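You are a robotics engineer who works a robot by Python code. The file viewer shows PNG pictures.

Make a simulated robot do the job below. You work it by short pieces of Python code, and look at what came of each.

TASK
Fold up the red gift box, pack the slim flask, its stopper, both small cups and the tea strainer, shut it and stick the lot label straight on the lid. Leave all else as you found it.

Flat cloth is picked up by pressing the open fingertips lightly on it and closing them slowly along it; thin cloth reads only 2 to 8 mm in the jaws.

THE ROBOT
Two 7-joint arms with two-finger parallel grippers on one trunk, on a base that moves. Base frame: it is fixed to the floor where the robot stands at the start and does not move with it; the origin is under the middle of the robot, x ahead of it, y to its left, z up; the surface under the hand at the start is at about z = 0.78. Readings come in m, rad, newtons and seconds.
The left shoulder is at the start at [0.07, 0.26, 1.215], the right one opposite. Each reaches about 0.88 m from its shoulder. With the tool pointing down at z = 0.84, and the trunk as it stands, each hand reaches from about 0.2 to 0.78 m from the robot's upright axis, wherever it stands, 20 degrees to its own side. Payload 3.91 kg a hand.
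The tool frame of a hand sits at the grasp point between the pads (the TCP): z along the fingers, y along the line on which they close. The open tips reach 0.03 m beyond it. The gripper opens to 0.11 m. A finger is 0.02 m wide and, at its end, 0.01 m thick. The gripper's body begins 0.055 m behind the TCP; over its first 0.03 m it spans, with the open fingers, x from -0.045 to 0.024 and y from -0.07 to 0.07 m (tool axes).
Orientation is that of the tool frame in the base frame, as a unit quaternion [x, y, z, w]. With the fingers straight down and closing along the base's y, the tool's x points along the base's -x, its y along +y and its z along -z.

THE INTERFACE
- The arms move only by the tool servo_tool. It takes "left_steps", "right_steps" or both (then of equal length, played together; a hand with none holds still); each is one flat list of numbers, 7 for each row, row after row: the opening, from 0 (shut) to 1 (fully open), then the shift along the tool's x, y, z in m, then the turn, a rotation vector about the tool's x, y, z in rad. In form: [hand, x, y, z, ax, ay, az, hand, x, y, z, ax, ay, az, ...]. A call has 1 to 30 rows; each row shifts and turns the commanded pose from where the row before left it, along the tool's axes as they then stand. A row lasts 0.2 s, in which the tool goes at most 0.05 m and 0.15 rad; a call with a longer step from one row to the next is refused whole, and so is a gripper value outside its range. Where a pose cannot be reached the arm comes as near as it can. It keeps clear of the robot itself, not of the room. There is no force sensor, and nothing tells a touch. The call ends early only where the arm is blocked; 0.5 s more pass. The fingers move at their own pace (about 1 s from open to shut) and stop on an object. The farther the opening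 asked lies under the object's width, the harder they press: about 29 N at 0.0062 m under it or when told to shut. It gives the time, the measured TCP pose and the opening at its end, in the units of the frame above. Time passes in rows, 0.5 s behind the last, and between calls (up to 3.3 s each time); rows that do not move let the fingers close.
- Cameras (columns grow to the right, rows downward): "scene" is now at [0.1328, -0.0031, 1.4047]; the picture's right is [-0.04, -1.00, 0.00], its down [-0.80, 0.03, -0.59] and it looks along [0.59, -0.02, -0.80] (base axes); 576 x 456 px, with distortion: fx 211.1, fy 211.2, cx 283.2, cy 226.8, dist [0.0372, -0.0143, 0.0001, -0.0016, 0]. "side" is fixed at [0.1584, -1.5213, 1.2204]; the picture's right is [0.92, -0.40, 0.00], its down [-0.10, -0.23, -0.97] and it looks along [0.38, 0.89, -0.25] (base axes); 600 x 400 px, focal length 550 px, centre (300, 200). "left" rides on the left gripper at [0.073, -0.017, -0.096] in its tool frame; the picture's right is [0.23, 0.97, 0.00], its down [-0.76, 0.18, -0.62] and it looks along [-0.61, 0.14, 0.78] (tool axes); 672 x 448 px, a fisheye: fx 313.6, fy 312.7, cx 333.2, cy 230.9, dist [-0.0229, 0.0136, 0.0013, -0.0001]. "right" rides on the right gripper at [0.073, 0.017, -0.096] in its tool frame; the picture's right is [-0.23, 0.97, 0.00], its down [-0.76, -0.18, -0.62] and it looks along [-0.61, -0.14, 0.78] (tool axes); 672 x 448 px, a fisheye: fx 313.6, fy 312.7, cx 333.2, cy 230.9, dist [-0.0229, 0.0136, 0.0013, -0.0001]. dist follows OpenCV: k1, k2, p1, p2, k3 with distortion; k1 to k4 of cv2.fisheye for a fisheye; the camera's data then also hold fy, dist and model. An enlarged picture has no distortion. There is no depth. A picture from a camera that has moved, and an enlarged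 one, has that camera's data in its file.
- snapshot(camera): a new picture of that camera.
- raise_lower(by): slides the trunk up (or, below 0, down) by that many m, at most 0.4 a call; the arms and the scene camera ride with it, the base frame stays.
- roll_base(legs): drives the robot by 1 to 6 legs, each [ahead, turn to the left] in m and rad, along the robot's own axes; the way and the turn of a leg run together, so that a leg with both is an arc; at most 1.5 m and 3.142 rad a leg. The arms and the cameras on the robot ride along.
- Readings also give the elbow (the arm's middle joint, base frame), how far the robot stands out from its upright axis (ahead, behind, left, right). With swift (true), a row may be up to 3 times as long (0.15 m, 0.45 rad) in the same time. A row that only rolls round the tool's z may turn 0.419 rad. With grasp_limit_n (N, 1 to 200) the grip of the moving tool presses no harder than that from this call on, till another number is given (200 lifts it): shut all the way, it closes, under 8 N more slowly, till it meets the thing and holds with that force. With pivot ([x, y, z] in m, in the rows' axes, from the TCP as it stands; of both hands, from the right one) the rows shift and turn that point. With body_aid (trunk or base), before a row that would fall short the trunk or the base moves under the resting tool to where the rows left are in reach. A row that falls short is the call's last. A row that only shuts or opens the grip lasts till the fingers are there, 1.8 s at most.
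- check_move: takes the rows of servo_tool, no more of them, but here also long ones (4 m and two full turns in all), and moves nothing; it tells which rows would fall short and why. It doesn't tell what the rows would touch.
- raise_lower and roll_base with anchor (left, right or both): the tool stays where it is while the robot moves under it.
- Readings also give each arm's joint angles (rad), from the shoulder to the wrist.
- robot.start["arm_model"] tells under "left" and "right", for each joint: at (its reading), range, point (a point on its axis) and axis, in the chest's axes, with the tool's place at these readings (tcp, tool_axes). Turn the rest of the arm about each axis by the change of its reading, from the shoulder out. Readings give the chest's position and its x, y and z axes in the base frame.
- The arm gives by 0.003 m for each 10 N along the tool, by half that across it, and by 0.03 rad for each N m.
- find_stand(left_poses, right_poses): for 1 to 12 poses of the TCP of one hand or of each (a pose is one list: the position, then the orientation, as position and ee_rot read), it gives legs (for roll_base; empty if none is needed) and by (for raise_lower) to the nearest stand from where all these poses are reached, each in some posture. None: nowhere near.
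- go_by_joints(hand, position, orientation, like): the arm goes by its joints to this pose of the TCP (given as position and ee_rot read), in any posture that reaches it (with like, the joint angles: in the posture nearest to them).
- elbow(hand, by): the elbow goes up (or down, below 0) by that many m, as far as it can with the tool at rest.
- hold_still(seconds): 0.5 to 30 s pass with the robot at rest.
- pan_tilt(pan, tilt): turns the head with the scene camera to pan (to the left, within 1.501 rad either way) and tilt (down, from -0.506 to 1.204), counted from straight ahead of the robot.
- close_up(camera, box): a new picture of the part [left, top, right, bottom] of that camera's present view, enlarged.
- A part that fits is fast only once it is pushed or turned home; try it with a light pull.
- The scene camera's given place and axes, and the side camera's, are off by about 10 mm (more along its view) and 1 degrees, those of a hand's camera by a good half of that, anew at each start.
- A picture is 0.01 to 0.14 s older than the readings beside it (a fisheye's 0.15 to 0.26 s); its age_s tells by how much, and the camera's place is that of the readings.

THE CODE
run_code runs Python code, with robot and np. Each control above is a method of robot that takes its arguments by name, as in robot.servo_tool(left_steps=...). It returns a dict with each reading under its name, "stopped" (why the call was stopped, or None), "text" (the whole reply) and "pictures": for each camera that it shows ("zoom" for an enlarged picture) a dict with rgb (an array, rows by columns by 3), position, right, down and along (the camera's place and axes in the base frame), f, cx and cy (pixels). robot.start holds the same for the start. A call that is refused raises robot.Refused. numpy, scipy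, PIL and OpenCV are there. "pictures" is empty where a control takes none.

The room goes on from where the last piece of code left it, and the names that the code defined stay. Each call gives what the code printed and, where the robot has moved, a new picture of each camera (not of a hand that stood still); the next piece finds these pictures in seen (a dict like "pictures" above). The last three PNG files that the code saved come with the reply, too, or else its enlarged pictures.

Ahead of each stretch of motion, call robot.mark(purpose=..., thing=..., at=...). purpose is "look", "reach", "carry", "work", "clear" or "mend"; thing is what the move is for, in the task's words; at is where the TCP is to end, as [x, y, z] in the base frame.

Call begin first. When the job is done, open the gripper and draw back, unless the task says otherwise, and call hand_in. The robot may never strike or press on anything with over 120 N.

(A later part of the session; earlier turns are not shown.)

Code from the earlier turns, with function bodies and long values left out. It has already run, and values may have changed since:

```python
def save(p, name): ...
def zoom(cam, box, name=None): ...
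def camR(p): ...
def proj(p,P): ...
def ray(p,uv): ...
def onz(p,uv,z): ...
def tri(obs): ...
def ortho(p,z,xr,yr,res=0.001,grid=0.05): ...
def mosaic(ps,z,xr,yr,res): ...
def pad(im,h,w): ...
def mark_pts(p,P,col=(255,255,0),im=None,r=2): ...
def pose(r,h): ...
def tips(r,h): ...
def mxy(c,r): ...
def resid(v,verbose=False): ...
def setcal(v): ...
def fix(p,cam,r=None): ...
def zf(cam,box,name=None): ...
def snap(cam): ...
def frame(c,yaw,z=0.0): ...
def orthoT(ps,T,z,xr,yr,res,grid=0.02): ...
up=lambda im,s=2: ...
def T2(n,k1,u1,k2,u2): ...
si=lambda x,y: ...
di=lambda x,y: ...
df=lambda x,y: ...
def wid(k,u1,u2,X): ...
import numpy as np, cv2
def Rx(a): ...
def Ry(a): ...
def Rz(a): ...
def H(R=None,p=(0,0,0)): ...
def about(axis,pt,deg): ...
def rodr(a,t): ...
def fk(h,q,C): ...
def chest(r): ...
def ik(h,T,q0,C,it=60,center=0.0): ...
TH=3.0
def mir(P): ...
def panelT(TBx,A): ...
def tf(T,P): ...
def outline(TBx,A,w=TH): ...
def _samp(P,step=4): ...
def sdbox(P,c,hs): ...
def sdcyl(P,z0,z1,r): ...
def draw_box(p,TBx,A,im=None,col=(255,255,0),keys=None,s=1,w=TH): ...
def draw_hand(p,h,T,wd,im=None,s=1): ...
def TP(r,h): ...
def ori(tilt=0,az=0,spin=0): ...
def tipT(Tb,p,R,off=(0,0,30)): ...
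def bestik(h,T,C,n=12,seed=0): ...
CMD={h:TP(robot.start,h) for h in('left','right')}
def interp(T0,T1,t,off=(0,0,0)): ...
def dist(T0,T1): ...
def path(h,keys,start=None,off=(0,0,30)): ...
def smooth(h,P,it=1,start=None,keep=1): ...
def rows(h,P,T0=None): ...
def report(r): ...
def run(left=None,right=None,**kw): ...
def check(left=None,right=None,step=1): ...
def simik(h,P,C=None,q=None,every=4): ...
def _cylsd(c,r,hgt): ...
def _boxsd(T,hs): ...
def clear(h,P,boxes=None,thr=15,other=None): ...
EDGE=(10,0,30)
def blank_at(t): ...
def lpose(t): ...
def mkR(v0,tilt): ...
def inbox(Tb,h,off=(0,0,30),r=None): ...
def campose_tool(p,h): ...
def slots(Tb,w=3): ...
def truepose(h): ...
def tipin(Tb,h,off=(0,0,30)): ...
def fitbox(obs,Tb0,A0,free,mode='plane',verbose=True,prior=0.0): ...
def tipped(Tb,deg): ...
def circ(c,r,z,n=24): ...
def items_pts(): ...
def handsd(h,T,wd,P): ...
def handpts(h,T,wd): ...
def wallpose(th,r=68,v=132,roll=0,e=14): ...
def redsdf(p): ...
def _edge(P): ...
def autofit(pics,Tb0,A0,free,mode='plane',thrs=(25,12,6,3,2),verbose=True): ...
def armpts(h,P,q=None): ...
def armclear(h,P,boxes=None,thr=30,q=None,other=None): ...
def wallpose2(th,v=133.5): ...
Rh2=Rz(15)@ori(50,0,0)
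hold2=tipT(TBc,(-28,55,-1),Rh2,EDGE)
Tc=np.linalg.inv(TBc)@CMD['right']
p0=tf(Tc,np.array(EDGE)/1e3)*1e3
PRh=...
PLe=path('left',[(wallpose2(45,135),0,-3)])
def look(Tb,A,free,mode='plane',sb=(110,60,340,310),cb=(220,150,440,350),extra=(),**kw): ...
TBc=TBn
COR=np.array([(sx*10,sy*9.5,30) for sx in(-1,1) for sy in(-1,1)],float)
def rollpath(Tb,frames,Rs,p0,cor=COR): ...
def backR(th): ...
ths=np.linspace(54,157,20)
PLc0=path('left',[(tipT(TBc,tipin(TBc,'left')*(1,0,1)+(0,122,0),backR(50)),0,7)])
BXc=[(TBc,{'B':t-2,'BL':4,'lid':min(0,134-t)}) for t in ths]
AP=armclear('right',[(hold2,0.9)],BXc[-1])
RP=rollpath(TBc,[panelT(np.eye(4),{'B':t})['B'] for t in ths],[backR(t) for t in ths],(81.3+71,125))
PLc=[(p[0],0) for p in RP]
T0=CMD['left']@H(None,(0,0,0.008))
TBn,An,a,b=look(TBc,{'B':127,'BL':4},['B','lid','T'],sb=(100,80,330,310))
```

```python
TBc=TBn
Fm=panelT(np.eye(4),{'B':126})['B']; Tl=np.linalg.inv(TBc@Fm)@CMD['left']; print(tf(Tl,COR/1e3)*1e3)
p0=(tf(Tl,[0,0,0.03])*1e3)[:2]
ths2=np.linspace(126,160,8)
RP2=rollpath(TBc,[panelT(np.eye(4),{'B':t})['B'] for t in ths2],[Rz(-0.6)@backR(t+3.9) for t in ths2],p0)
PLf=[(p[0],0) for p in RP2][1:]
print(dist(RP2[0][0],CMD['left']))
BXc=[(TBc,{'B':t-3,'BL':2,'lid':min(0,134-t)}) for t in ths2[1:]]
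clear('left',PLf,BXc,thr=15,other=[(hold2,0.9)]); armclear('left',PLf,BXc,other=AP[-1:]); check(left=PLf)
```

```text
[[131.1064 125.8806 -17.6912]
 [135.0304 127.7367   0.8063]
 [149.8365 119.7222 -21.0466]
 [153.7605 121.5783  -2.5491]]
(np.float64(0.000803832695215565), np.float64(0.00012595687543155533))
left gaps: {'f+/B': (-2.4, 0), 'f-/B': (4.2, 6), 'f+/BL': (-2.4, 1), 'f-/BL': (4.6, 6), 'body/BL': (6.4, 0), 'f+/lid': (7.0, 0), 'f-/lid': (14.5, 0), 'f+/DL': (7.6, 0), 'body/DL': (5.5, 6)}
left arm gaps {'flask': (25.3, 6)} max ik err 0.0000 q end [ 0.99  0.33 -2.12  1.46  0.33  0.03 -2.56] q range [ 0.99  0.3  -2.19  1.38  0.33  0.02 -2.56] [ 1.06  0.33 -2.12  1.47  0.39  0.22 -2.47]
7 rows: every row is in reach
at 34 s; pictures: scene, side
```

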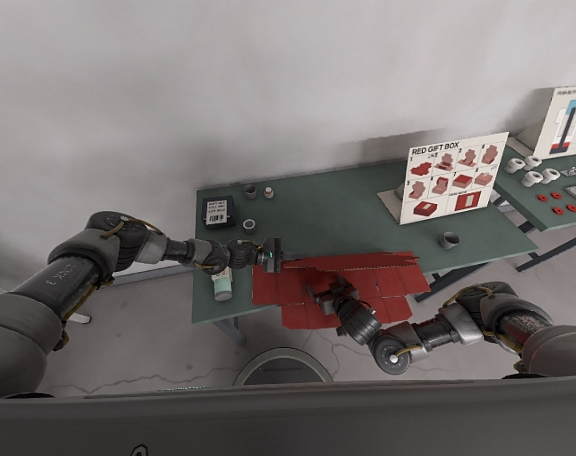

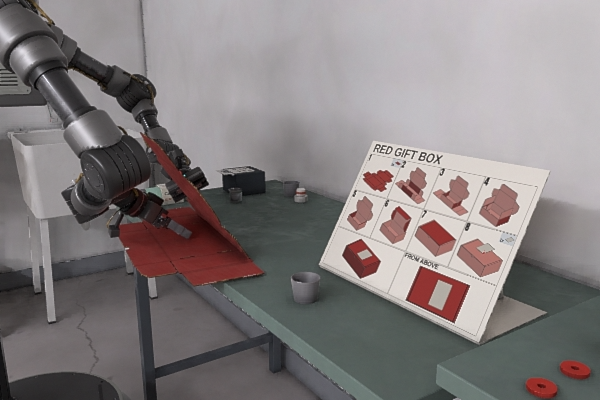

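```python
r=run(left=PLf)
TBn,An,a,b=look(TBc,{'B':153,'BL':2,'lid':-18},['B','lid','T'],sb=(100,80,330,310))
```

```text
SHORT in rows 0 7 time_s: 35.3
left_position: [0.4608, -0.0482, 0.8372]
left_ee_rot: [-0.509, 0.649, -0.513, -0.238]
left_width: 0.0
left_joint angles: [1.038, 0.311, -2.199, 1.468, 0.421, 0.019, -2.512]
left_elbow: [0.3783, 0.3537, 1.1034]
right_position: [0.383, -0.15, 0.8097]
right_ee_rot: [-0.132, 0.893, 0.063, 0.425]
right_width: 0.0991
right_joint angles: [0.597, 0.586, -2.063, 1.974, 1.223, -0.93, 0.574]
right_elbow: [0.2437, -0.4502, 1.0242]
left joints allow a turn about the tool's z of: [0.698, -6.283]
trunk travel left (down, up): [-0.815, 0.125]
robot x, y, heading: [-0.0001, 0.001, -0.0]
stands out: [0.508, 0.284, 0.435, 0.522]
chest position: [-0.0021, 0.0009, 1.3067]
chest axes: [[1.0, 0.0003, 0.002], [-0.0003, 1.0, -0.0015], [-0.002, 0.0015, 1.0]]
head pan, tilt: [-0.038, 0.934]
t=35.3 stopped=None chest z 1.307
 left pos [ 0.4608 -0.0482  0.8372] err(mm) [ 8.5 -0.1 13.4] rot(deg) [-1.4 -1.1  0.3] w 0.0000 q [ 1.04  0.31 -2.2   1.47  0.42  0.02 -2.51] elbow [0.38 0.35 1.1 ]
 right pos [ 0.383  -0.15    0.8097] err(mm) [-1.5  0.3  5. ] rot(deg) [ 0.3 -0.9 -0. ] w 0.0991 q [ 0.6   0.59 -2.06  1.97  1.22 -0.93  0.57] elbow [ 0.24 -0.45  1.02]
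n 515 rms 0.87 table frame [ 50.2  -9.2 778.8] ypr [-7.55  0.    0.  ] {'B': 189.2, 'BL': 2.0, 'lid': -73.1, 'T': 29.4}
at 35 s; pictures: scene, left, side, a.png, b.png
```

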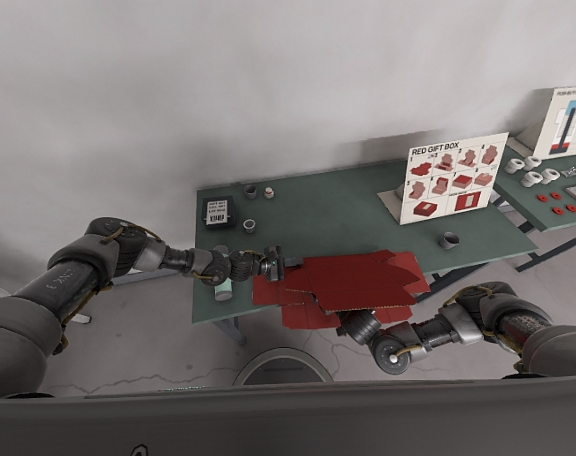

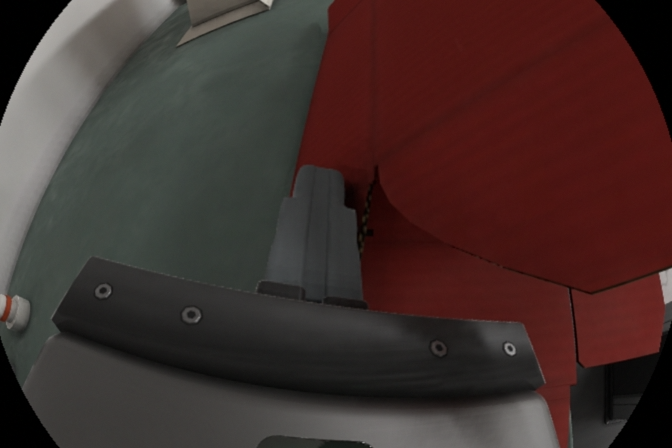

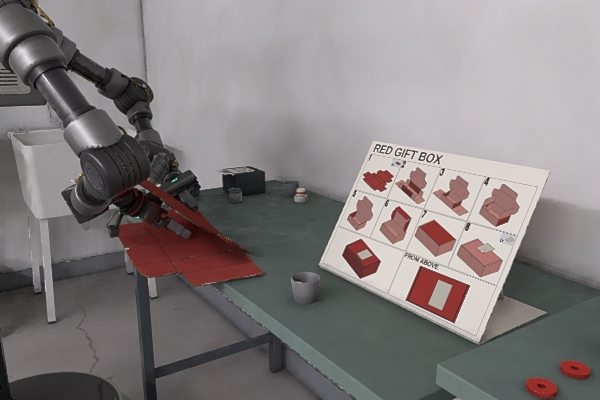

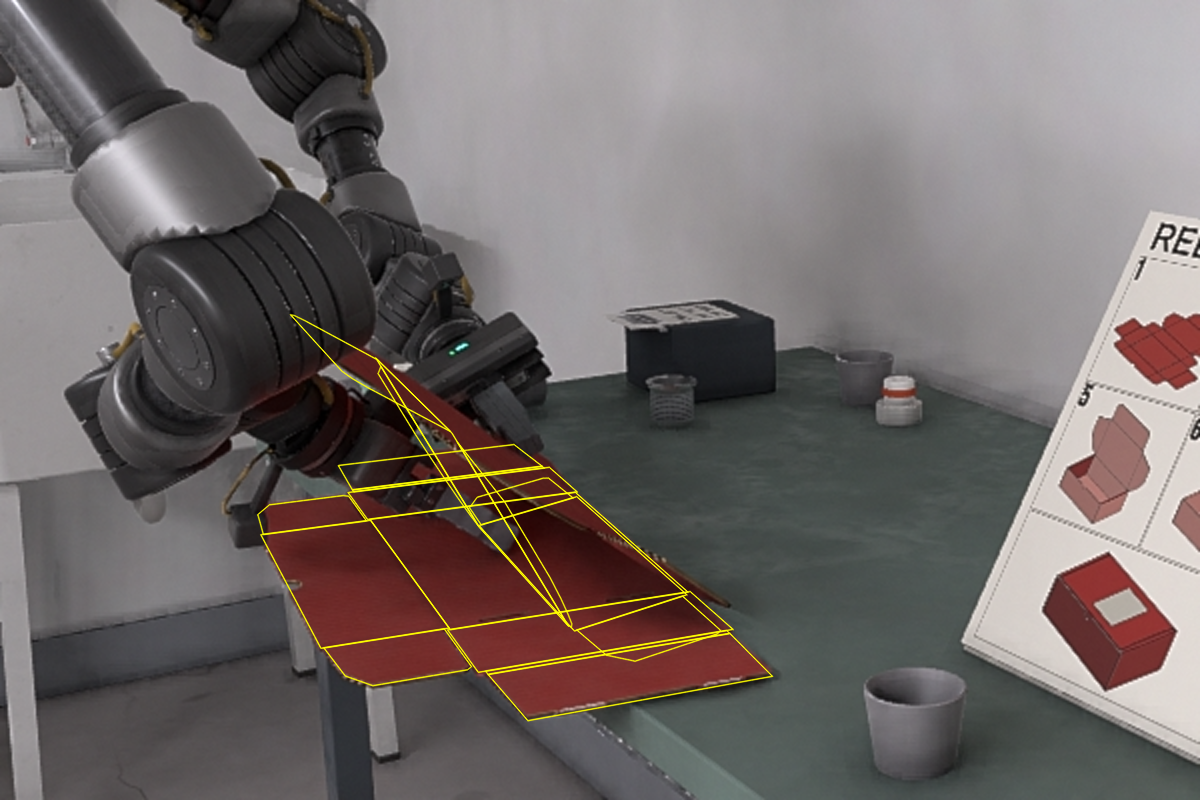

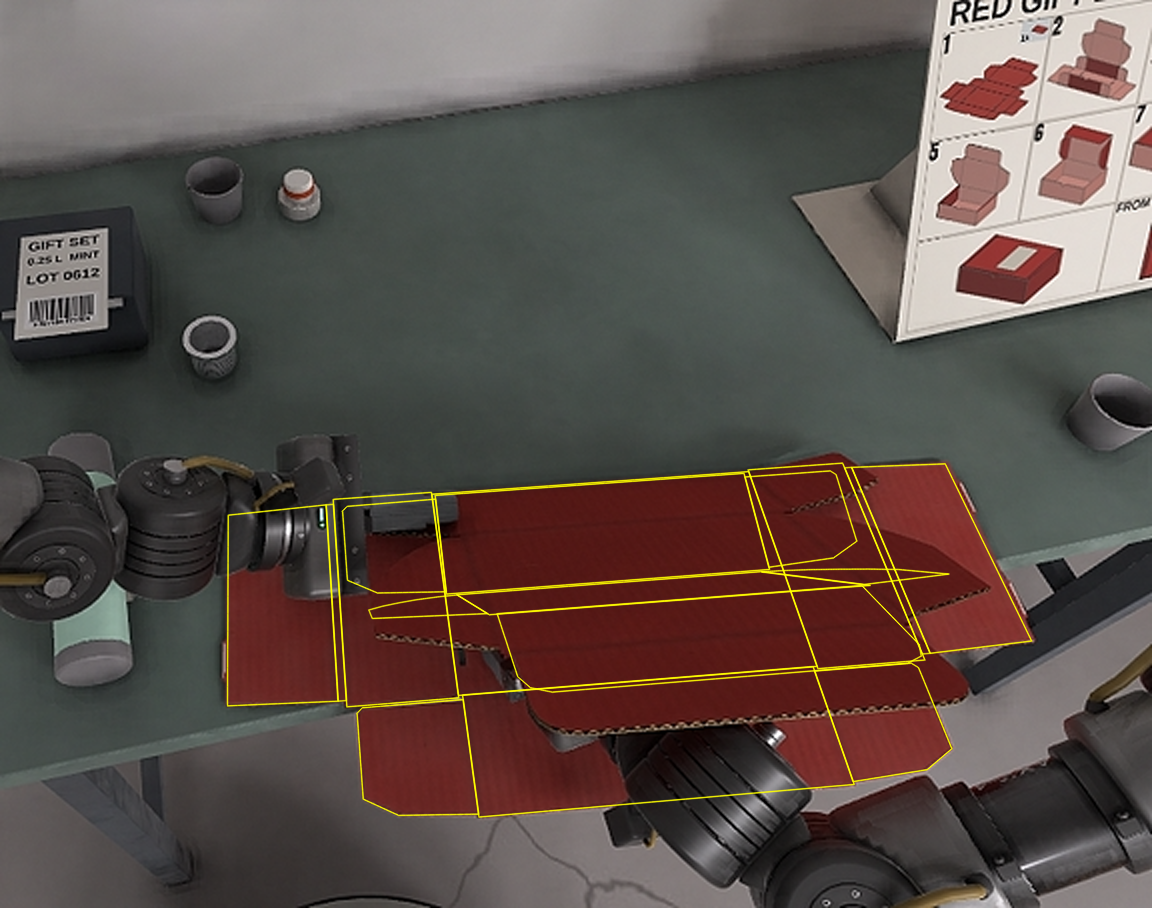

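```python
TBn,An=autofit([a,b],TBc,{'B':141,'BL':0,'lid':0,'BR':-15},['B','lid','T','BR','DR','DL'],thrs=(10,6,3,2))
save(draw_box(a,TBn,An,s=2),'a.png')
clear('right',[(TP(r,'right'),0.9)],(TBn,An),thr=25)
c=zf('side',[195,215,275,275]); save(up(c['rgb']),'b.png')
d=zf('right',[60,120,620,330]); save(up(d['rgb']),'c.png')
```

```text
n 578 rms 0.89 table frame [ 49.9  -9.1 778.8] ypr [-7.54  0.    0.  ] {'B': 140.4, 'BL': 0.0, 'lid': 0.5, 'BR': -9.7, 'T': -1.8, 'DR': -1.9, 'DL': -0.1}
right gaps: {'f+/table': (3.7, 0), 'f-/table': (3.7, 0), 'f+/floor': (1.0, 0), 'f-/floor': (1.0, 0), 'cam/F': (13.5, 0), 'body/lid': (5.2, 0), 'wrist/lid': (17.4, 0), 'wrist/T': (2.4, 0), 'f+/SL': (17.6, 0)}
at 35 s; pictures: a.png, b.png, c.png
```

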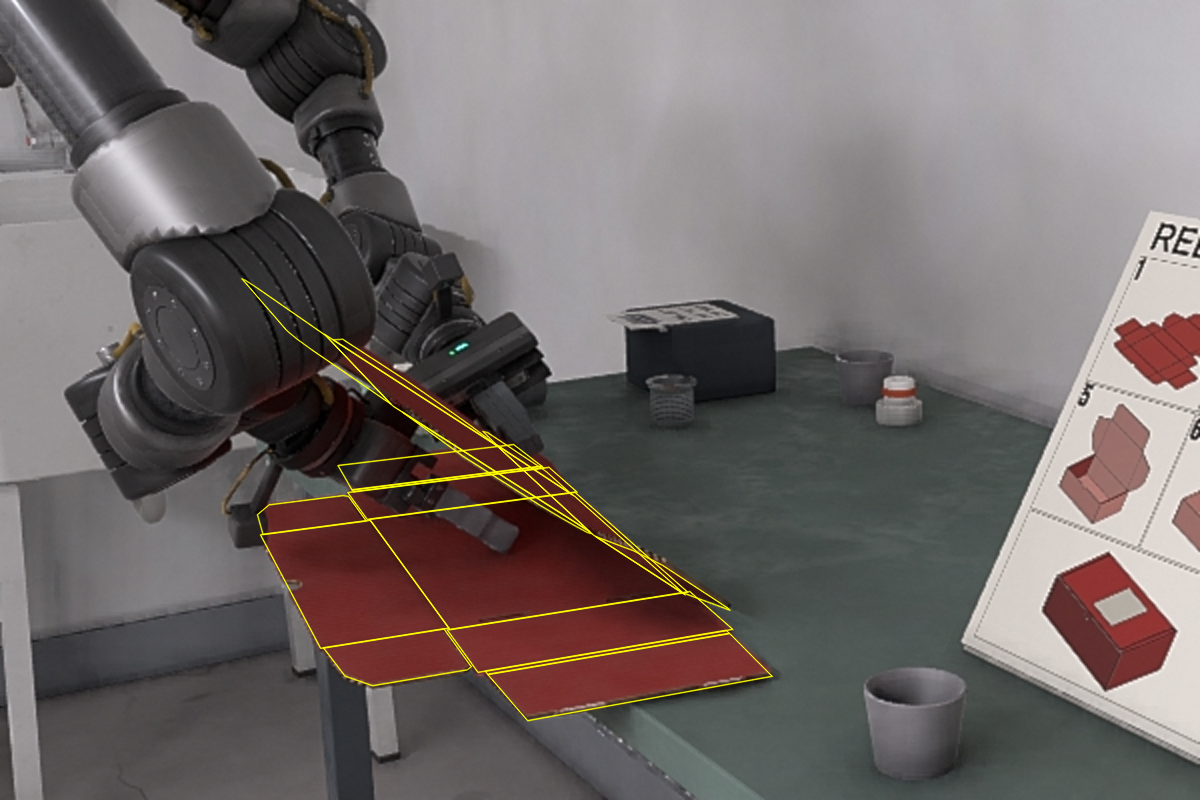

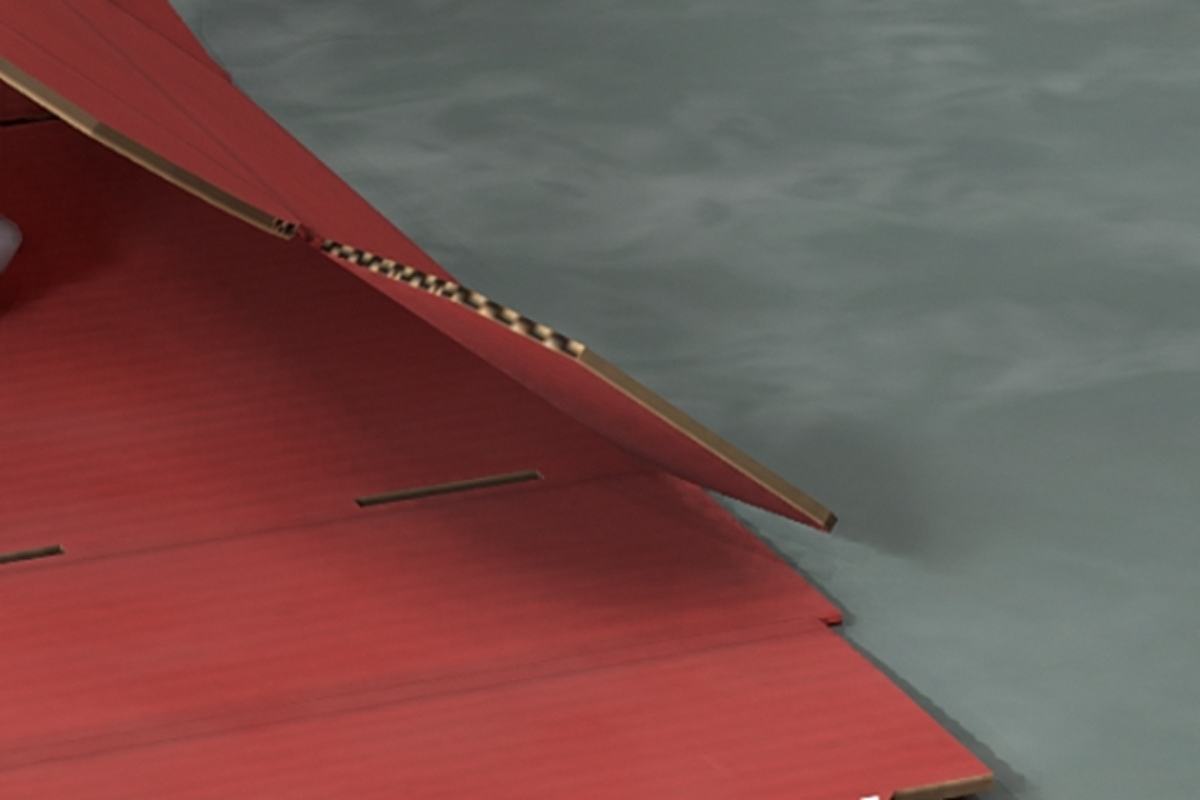

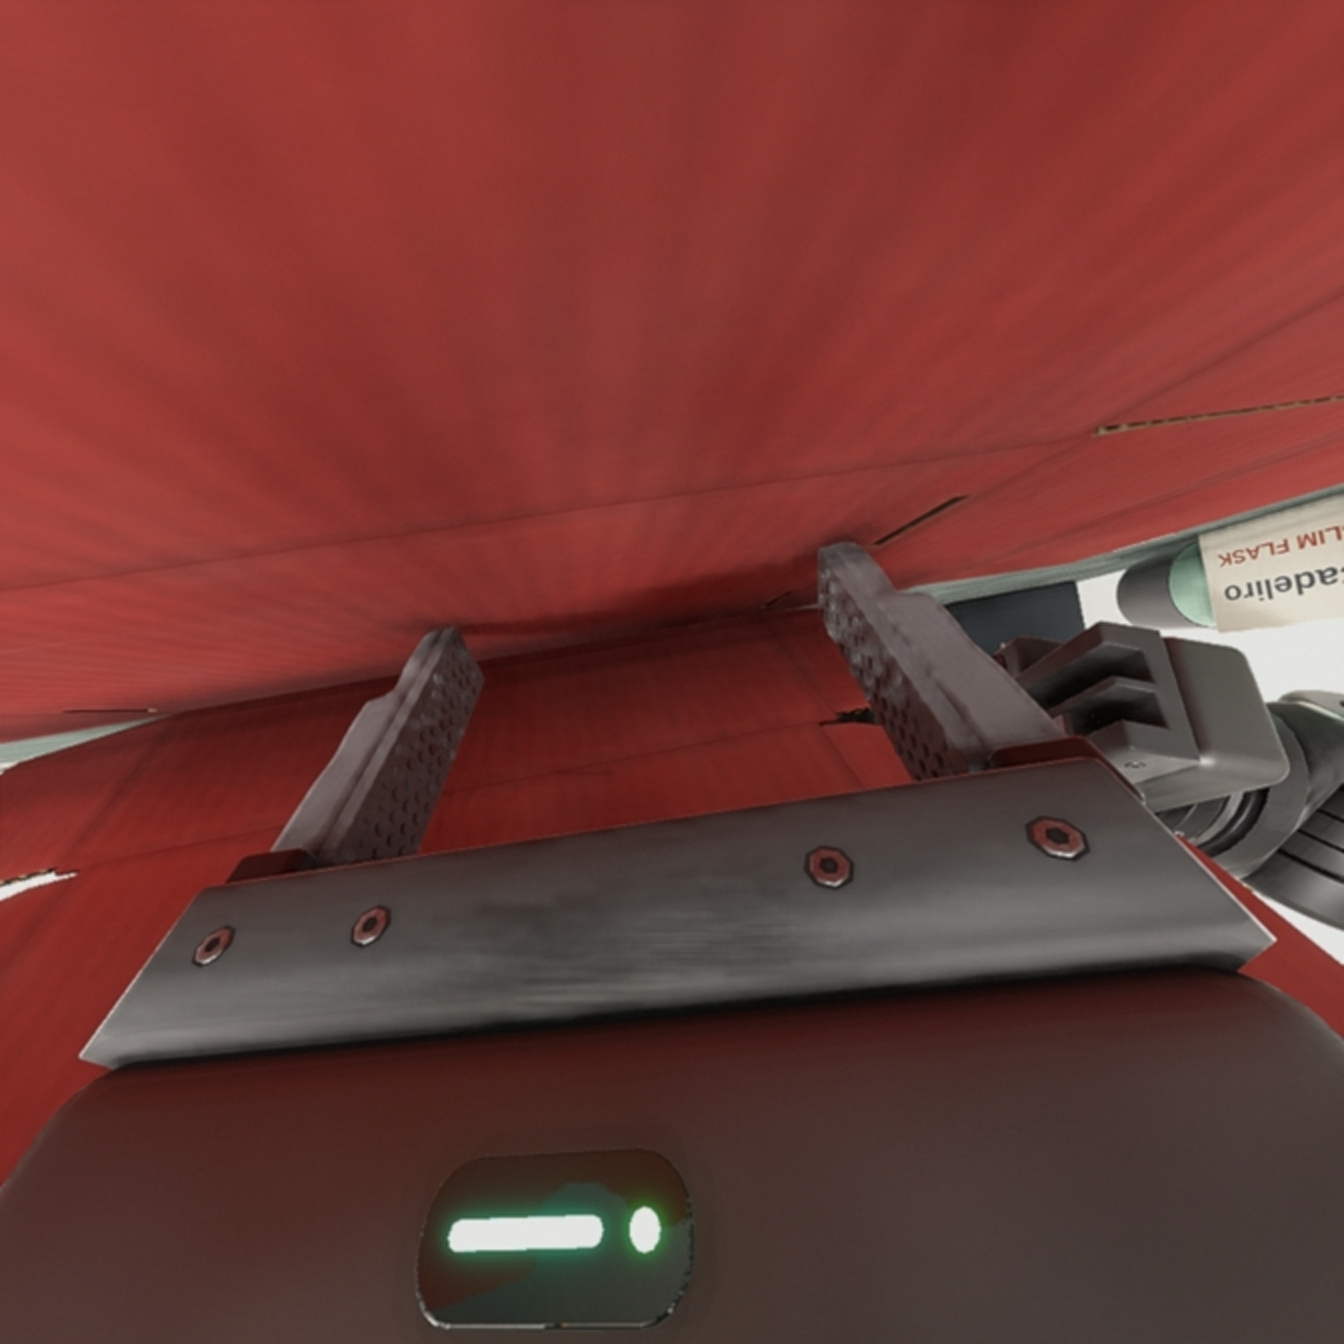

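```python
r=run(left=[PLf[4],PLf[3],(interp(PLf[2][0],PLf[3][0],0.5),0)])
r=robot.hold_still(seconds=6); report(r)
ths3=np.linspace(138,62,13)
RP3=rollpath(TBc,[panelT(np.eye(4),{'B':t})['B'] for t in ths3],[Rz(-0.6)@backR(t+3.9) for t in ths3],p0+(0,1))
PLg=[(p[0],0) for p in RP3]
r=run(left=PLg)
TBn,An,a,b=look(TBc,{'B':78,'BL':5},['B','lid','T','BL','BR'])
```

```text
t=36.5 stopped=None chest z 1.305
 left pos [ 0.4632 -0.0481  0.8402] err(mm) [ 1.9 -1.   3.3] rot(deg) [-0.2 -0.6  0.4] w 0.0000 q [ 1.05  0.31 -2.2   1.45  0.4   0.09 -2.5 ] elbow [0.38 0.35 1.11]
 right pos [ 0.3842 -0.151   0.8095] err(mm) [-0.3 -0.7  4.8] rot(deg) [ 0.3 -0.9  0.1] w 0.0991 q [ 0.6   0.59 -2.06  1.98  1.23 -0.93  0.57] elbow [ 0.25 -0.45  1.03]
t=42.6 stopped=None chest z 1.306
 left pos [ 0.4631 -0.048   0.8402] err(mm) [ 1.8 -0.9  3.3] rot(deg) [-0.5 -0.6  0.4] w 0.0000 q [ 1.05  0.31 -2.2   1.44  0.4   0.09 -2.5 ] elbow [0.38 0.35 1.11]
 right pos [ 0.3841 -0.151   0.8095] err(mm) [-0.4 -0.7  4.8] rot(deg) [ 0.3 -0.9  0.1] w 0.0991 q [ 0.6   0.59 -2.06  1.98  1.23 -0.93  0.57] elbow [ 0.24 -0.45  1.03]
t=45.5 stopped=None chest z 1.306
 left pos [ 0.5496 -0.0416  0.8414] err(mm) [-0.1 -1.1 -1.3] rot(deg) [-0.  -0.1  0.2] w 0.0000 q [ 0.97  0.18 -1.94  0.83  0.22  0.8  -1.94] elbow [0.38 0.3  1.08]
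 right pos [ 0.3842 -0.151   0.8095] err(mm) [-0.3 -0.7  4.8] rot(deg) [ 0.3 -0.9  0.1] w 0.0991 q [ 0.6   0.59 -2.06  1.98  1.23 -0.93  0.57] elbow [ 0.24 -0.45  1.03]
n 341 rms 0.82 table frame [ 49.8  -8.8 778.8] ypr [-7.39  0.    0.  ] {'B': 65.3, 'BL': 41.9, 'lid': 50.2, 'T': 0.0, 'BR': 32.9}
at 46 s; pictures: scene, left, side, a.png, b.png
```

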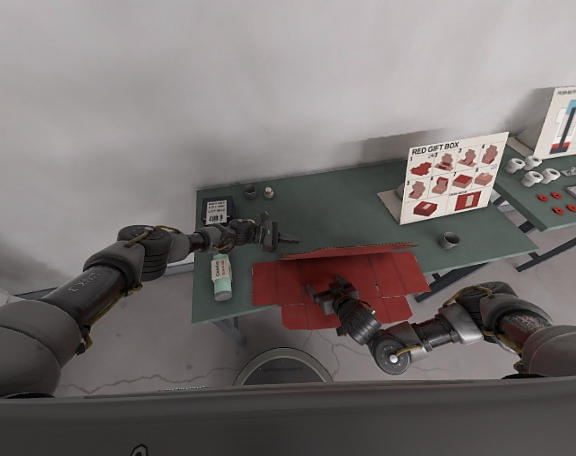

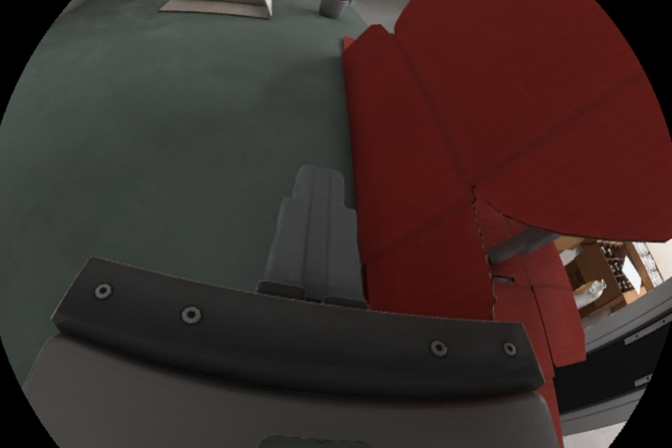

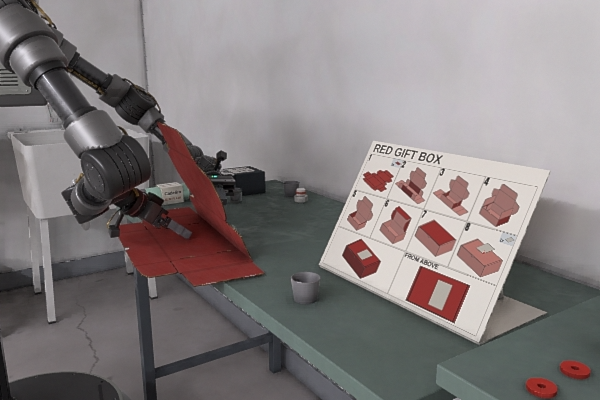

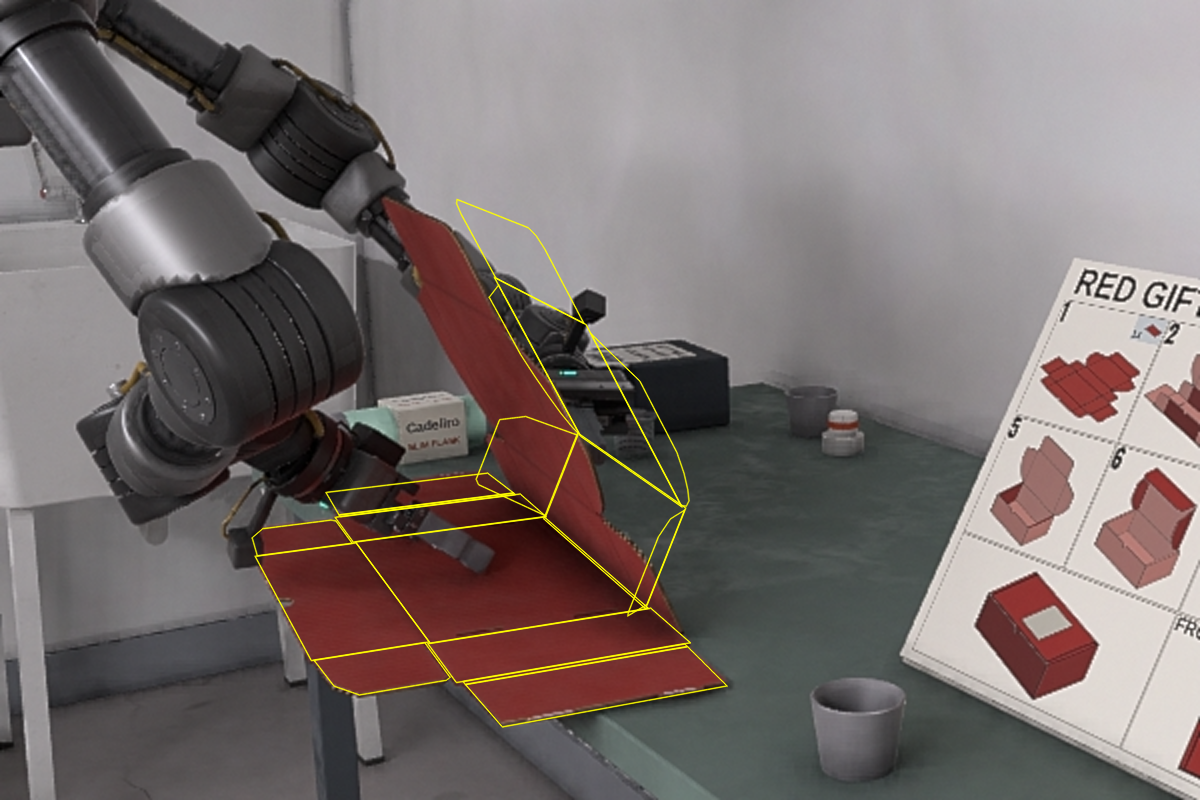

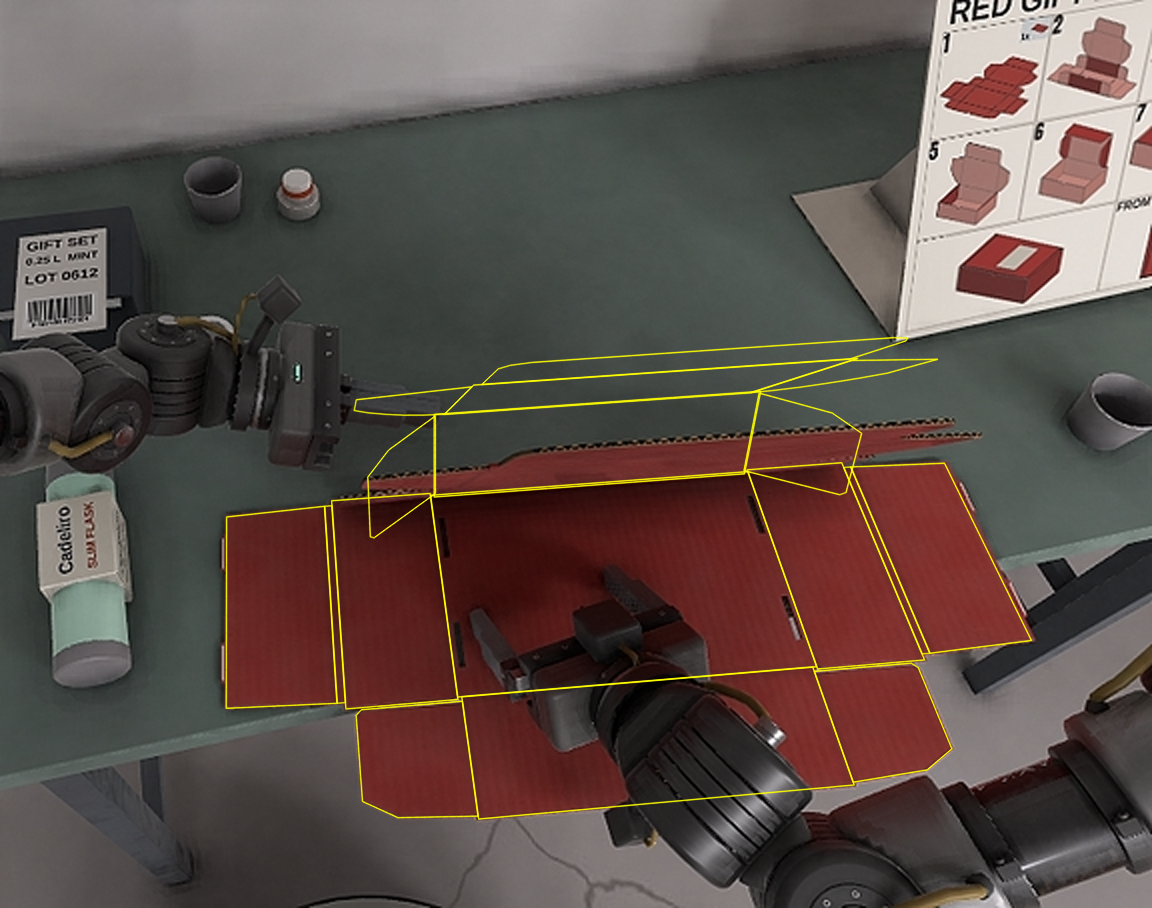

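```python
TBn,An=autofit([a,b],TBc,{'B':114,'BL':0},['B','lid','T','BR','BL'],thrs=(12,6,3,2))
r=robot.hold_still(seconds=5); report(r)
TBn,An,a,b=look(TBn,An,['B','lid','T','BL','BR'],thrs=(12,6,3,2))
```

```text
n 616 rms 0.79 table frame [ 49.8  -8.7 778.8] ypr [-7.41  0.    0.  ] {'B': 112.0, 'BL': 1.4, 'lid': 2.2, 'T': -0.5, 'BR': -0.6}
t=50.5 stopped=None chest z 1.306
 left pos [ 0.5496 -0.0414  0.8415] err(mm) [-0.1 -0.9 -1.2] rot(deg) [ 0.  -0.2  0.3] w 0.0000 q [ 0.97  0.18 -1.95  0.83  0.23  0.79 -1.95] elbow [0.38 0.3  1.08]
 right pos [ 0.3842 -0.151   0.8095] err(mm) [-0.3 -0.7  4.8] rot(deg) [ 0.3 -0.9  0.1] w 0.0991 q [ 0.6   0.59 -2.06  1.98  1.23 -0.93  0.57] elbow [ 0.24 -0.45  1.03]
n 621 rms 0.80 table frame [ 49.8  -8.8 778.8] ypr [-7.41  0.    0.  ] {'B': 112.1, 'BL': 1.5, 'lid': 2.0, 'T': -0.4, 'BR': -0.6}
at 51 s; pictures: scene, side, a.png, b.png
```

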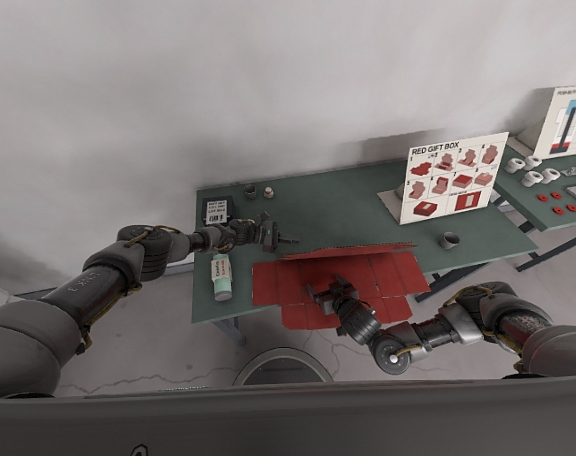

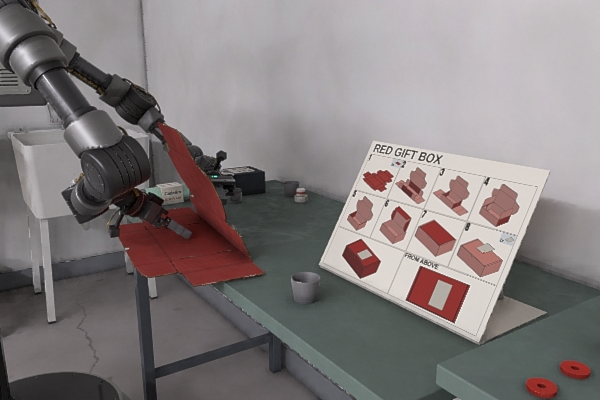

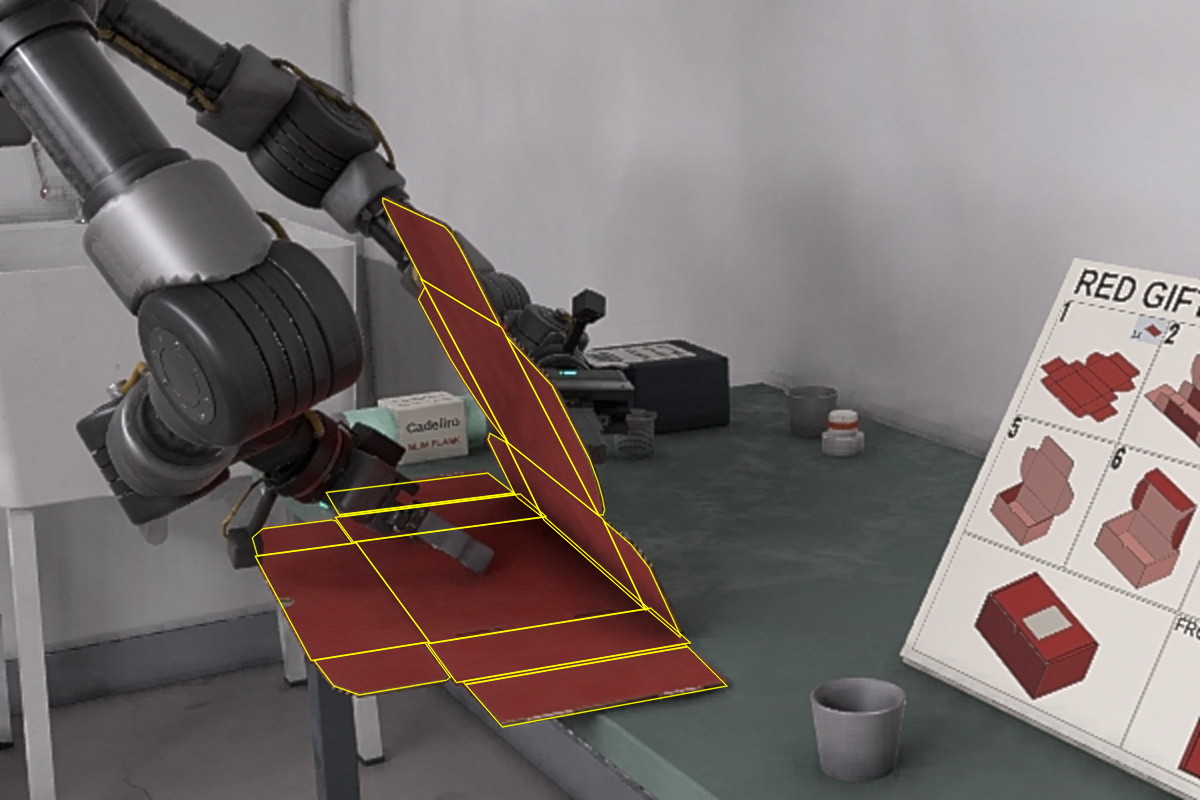

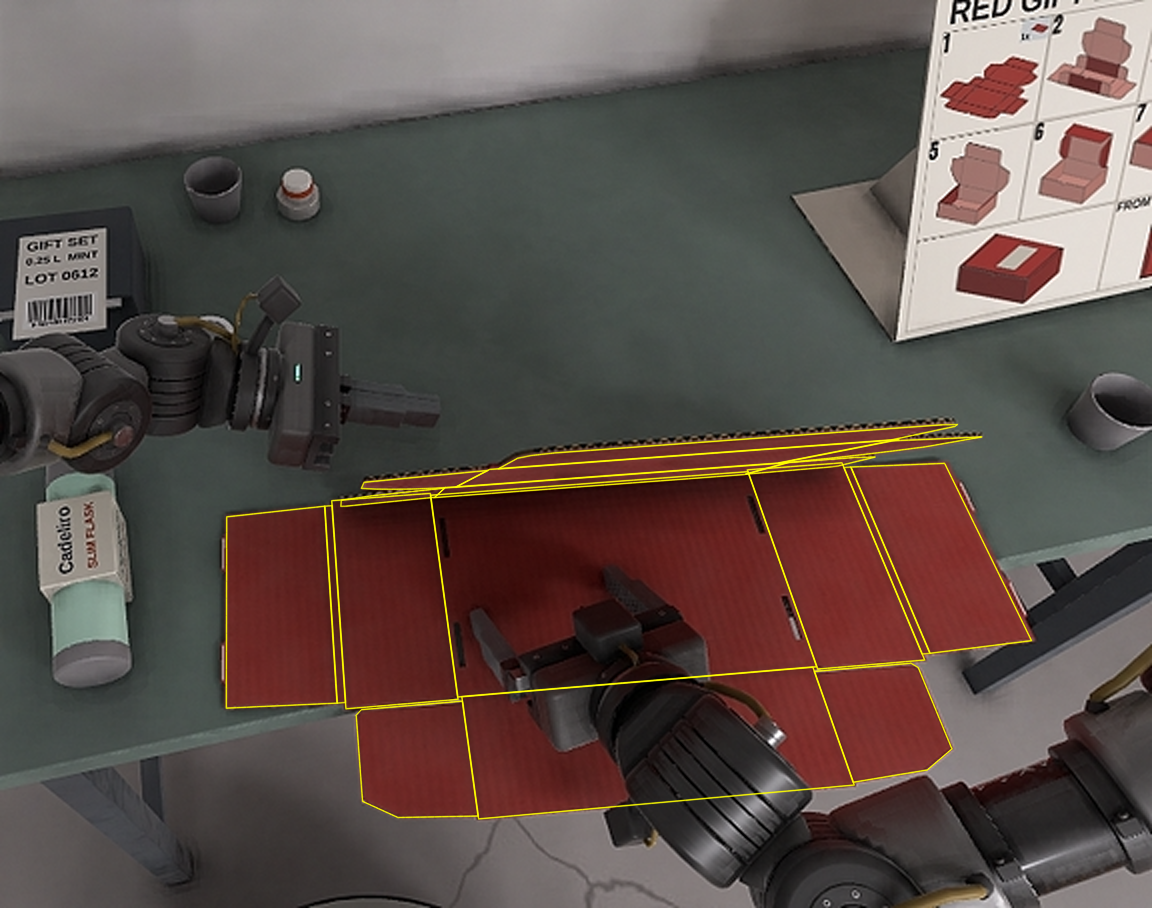

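```python
TBc=TBn; A=dict(An)
def rollpath_in(Tb,frames,Rs,p0,cor=COR):
    "as rollpath, on the panel's inner (+z) face"
    Fl=H(Rx(180),(0,0,TH/1e3))
    return rollpath(Tb,[f@Fl for f in frames],Rs,(p0[0],-p0[1]),cor)
def backA(th): return {'B':th,'lid':np.interp(th,[60,72,92,112],[-13,-12,-9,2])}
thb=np.linspace(114,72,8)
def lidR(th): return Ry(-np.interp(th,[60,114],[-10,8]))@ori(72,-58,122)
RP=rollpath_in(TBc,[panelT(np.eye(4),backA(t))['lid'] for t in thb],[lidR(t) for t in thb],(162.3+85,104))
PLp=[(p[0],0) for p in RP]
Tl=np.linalg.inv(TBc)@CMD['left']; Te=np.linalg.inv(TBc)@PLp[0][0]; pe=tf(Te,[0,0,0.03])*1e3; print(tf(Tl,[0,0,.03])*1e3,pe)
Rm=lambda t:interp(Tl,Te,t)[:3,:3]
PLa=smooth('left',path('left',[(tipT(TBc,(105,215,85),Rm(0.15)),0,25),(tipT(TBc,(30,235,125),Rm(0.5)),0,28),(tipT(TBc,(-25,205,145),Rm(0.85)),0,28),(tipT(TBc,pe+(-10,5,0),Rm(1)),0,25)]))
clear('left',PLa,(TBc,A),thr=18,other=[(hold2,0.9)]); clear('left',PLp,[(TBc,backA(t)) for t in thb],thr=12,other=[(hold2,0.9)])
AP=armpts('right',[(hold2,0.9)]); armclear('left',PLa+PLp,(TBc,A),other=AP); check(left=PLa+PLp)
```

```text
[127.5024 124.3172  56.8255] [ -1.1834 104.     145.9072]
left gaps: {'f-/DL': (17.3, 14), 'f-/lid': (14.2, 14), 'body/DL': (9.1, 14)}
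left gaps: {'f+/lid': (7.1, 7), 'f-/lid': (-0.5, 4), 'f-/DL': (5.2, 5), 'body/DL': (-3.0, 0)}
left arm gaps {'flask': (15.9, 0)} max ik err 0.0000 q end [ 0.95  0.38 -1.65  1.66  0.09 -0.39 -1.99] q range [ 0.64  0.27 -1.97  0.98  0.09 -0.56 -2.75] [ 1.03  0.73 -1.65  2.08  0.65  0.72 -1.96]
23 rows: every row is in reach
at 51 s; pictures: scene, side
```

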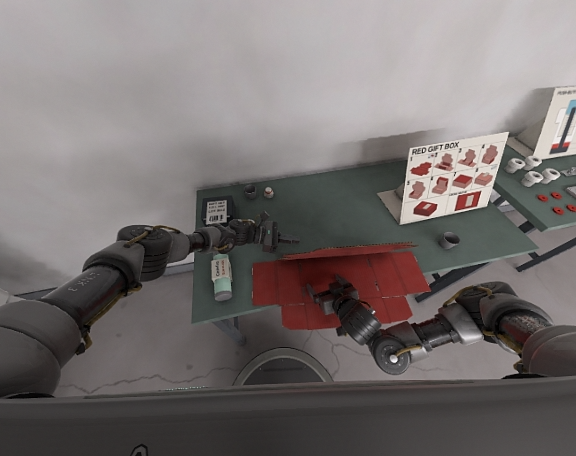

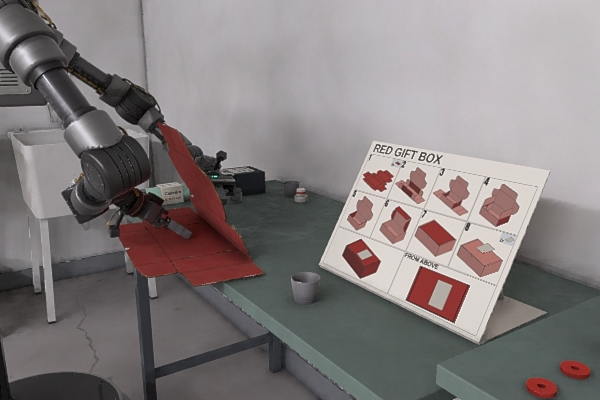

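```python
def lidR(th): return Ry(-np.interp(th,[60,114],[-10,8]))@ori(72,-50,130)
RP=rollpath_in(TBc,[panelT(np.eye(4),backA(t))['lid'] for t in thb],[lidR(t) for t in thb],(162.3+85,104))
PLp=[(p[0],0) for p in RP]
Te=np.linalg.inv(TBc)@PLp[0][0]; pe=tf(Te,[0,0,0.03])*1e3
PLa=smooth('left',path('left',[(tipT(TBc,(105,218,85),Rm(0.15)),0,25),(tipT(TBc,(30,238,125),Rm(0.5)),0,28),(tipT(TBc,(-25,205,145),Rm(0.85)),0,28),(tipT(TBc,pe+(-10,5,0),Rm(1)),0,25)]))
def safe(h,P,boxes=None,ok=(),lim=2,other=None,thr=12):
    "like clear, but raises if a part comes nearer than lim mm to anything not in ok"
    import io,contextlib; f=io.StringIO()
    with contextlib.redirect_stdout(f): clear(h,P,boxes,thr,other)
    s=f.getvalue(); print(s,end=''); d=eval(s[s.index('{'):])
    bad={k:v for k,v in d.items() if v[0]<lim and not any(k==o or (k[0]=='f' and k.split('/')[1]==o) for o in ok)}
    if bad: raise RuntimeError('too near: %s'%bad)
def reach(left=None,right=None):
    import io,contextlib; f=io.StringIO()
    with contextlib.redirect_stdout(f): check(left,right)
    s=f.getvalue(); print(s,end='')
    if 'every row is in reach' not in s: raise RuntimeError('reach')
safe('left',PLa,(TBc,A),other=[(hold2,0.9)]); safe('left',PLp,[(TBc,backA(t)) for t in thb],ok=('lid',),other=[(hold2,0.9)]); reach(left=PLa+PLp)
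robot.mark(purpose='mend',thing='red gift box: push the over-folded back wall upright',at=[float(x) for x in PLp[-1][0][:3,3]])
r=run(left=PLa+PLp)
TBn,An,a,b=look(TBc,backA(72),['B','lid','T','DL'])
```

```text
left gaps: {}
left gaps: {'f+/lid': (6.3, 7), 'f-/lid': (-0.3, 4), 'f-/DL': (5.6, 5), 'body/DL': (3.8, 0)}
24 rows: every row is in reach
t=55.8 stopped=None chest z 1.306
 left pos [ 0.5412 -0.0673  0.9397] err(mm) [ 0.9  1.2 -1.7] rot(deg) [0.1 0.2 0. ] w 0.0000 q [ 0.94  0.34 -1.7   1.7   0.21 -0.58 -2.  ] elbow [0.36 0.36 1.09]
 right pos [ 0.3842 -0.1511  0.8095] err(mm) [-0.3 -0.8  4.8] rot(deg) [ 0.4 -0.9  0. ] w 0.0991 q [ 0.6   0.59 -2.06  1.98  1.23 -0.93  0.57] elbow [ 0.24 -0.45  1.02]
n 657 rms 0.88 table frame [ 49.7  -8.9 778.8] ypr [-7.36  0.    0.  ] {'B': 65.0, 'lid': 0.4, 'T': -1.6, 'DL': -0.2}
at 56 s; pictures: scene, left, side, a.png, b.png
```

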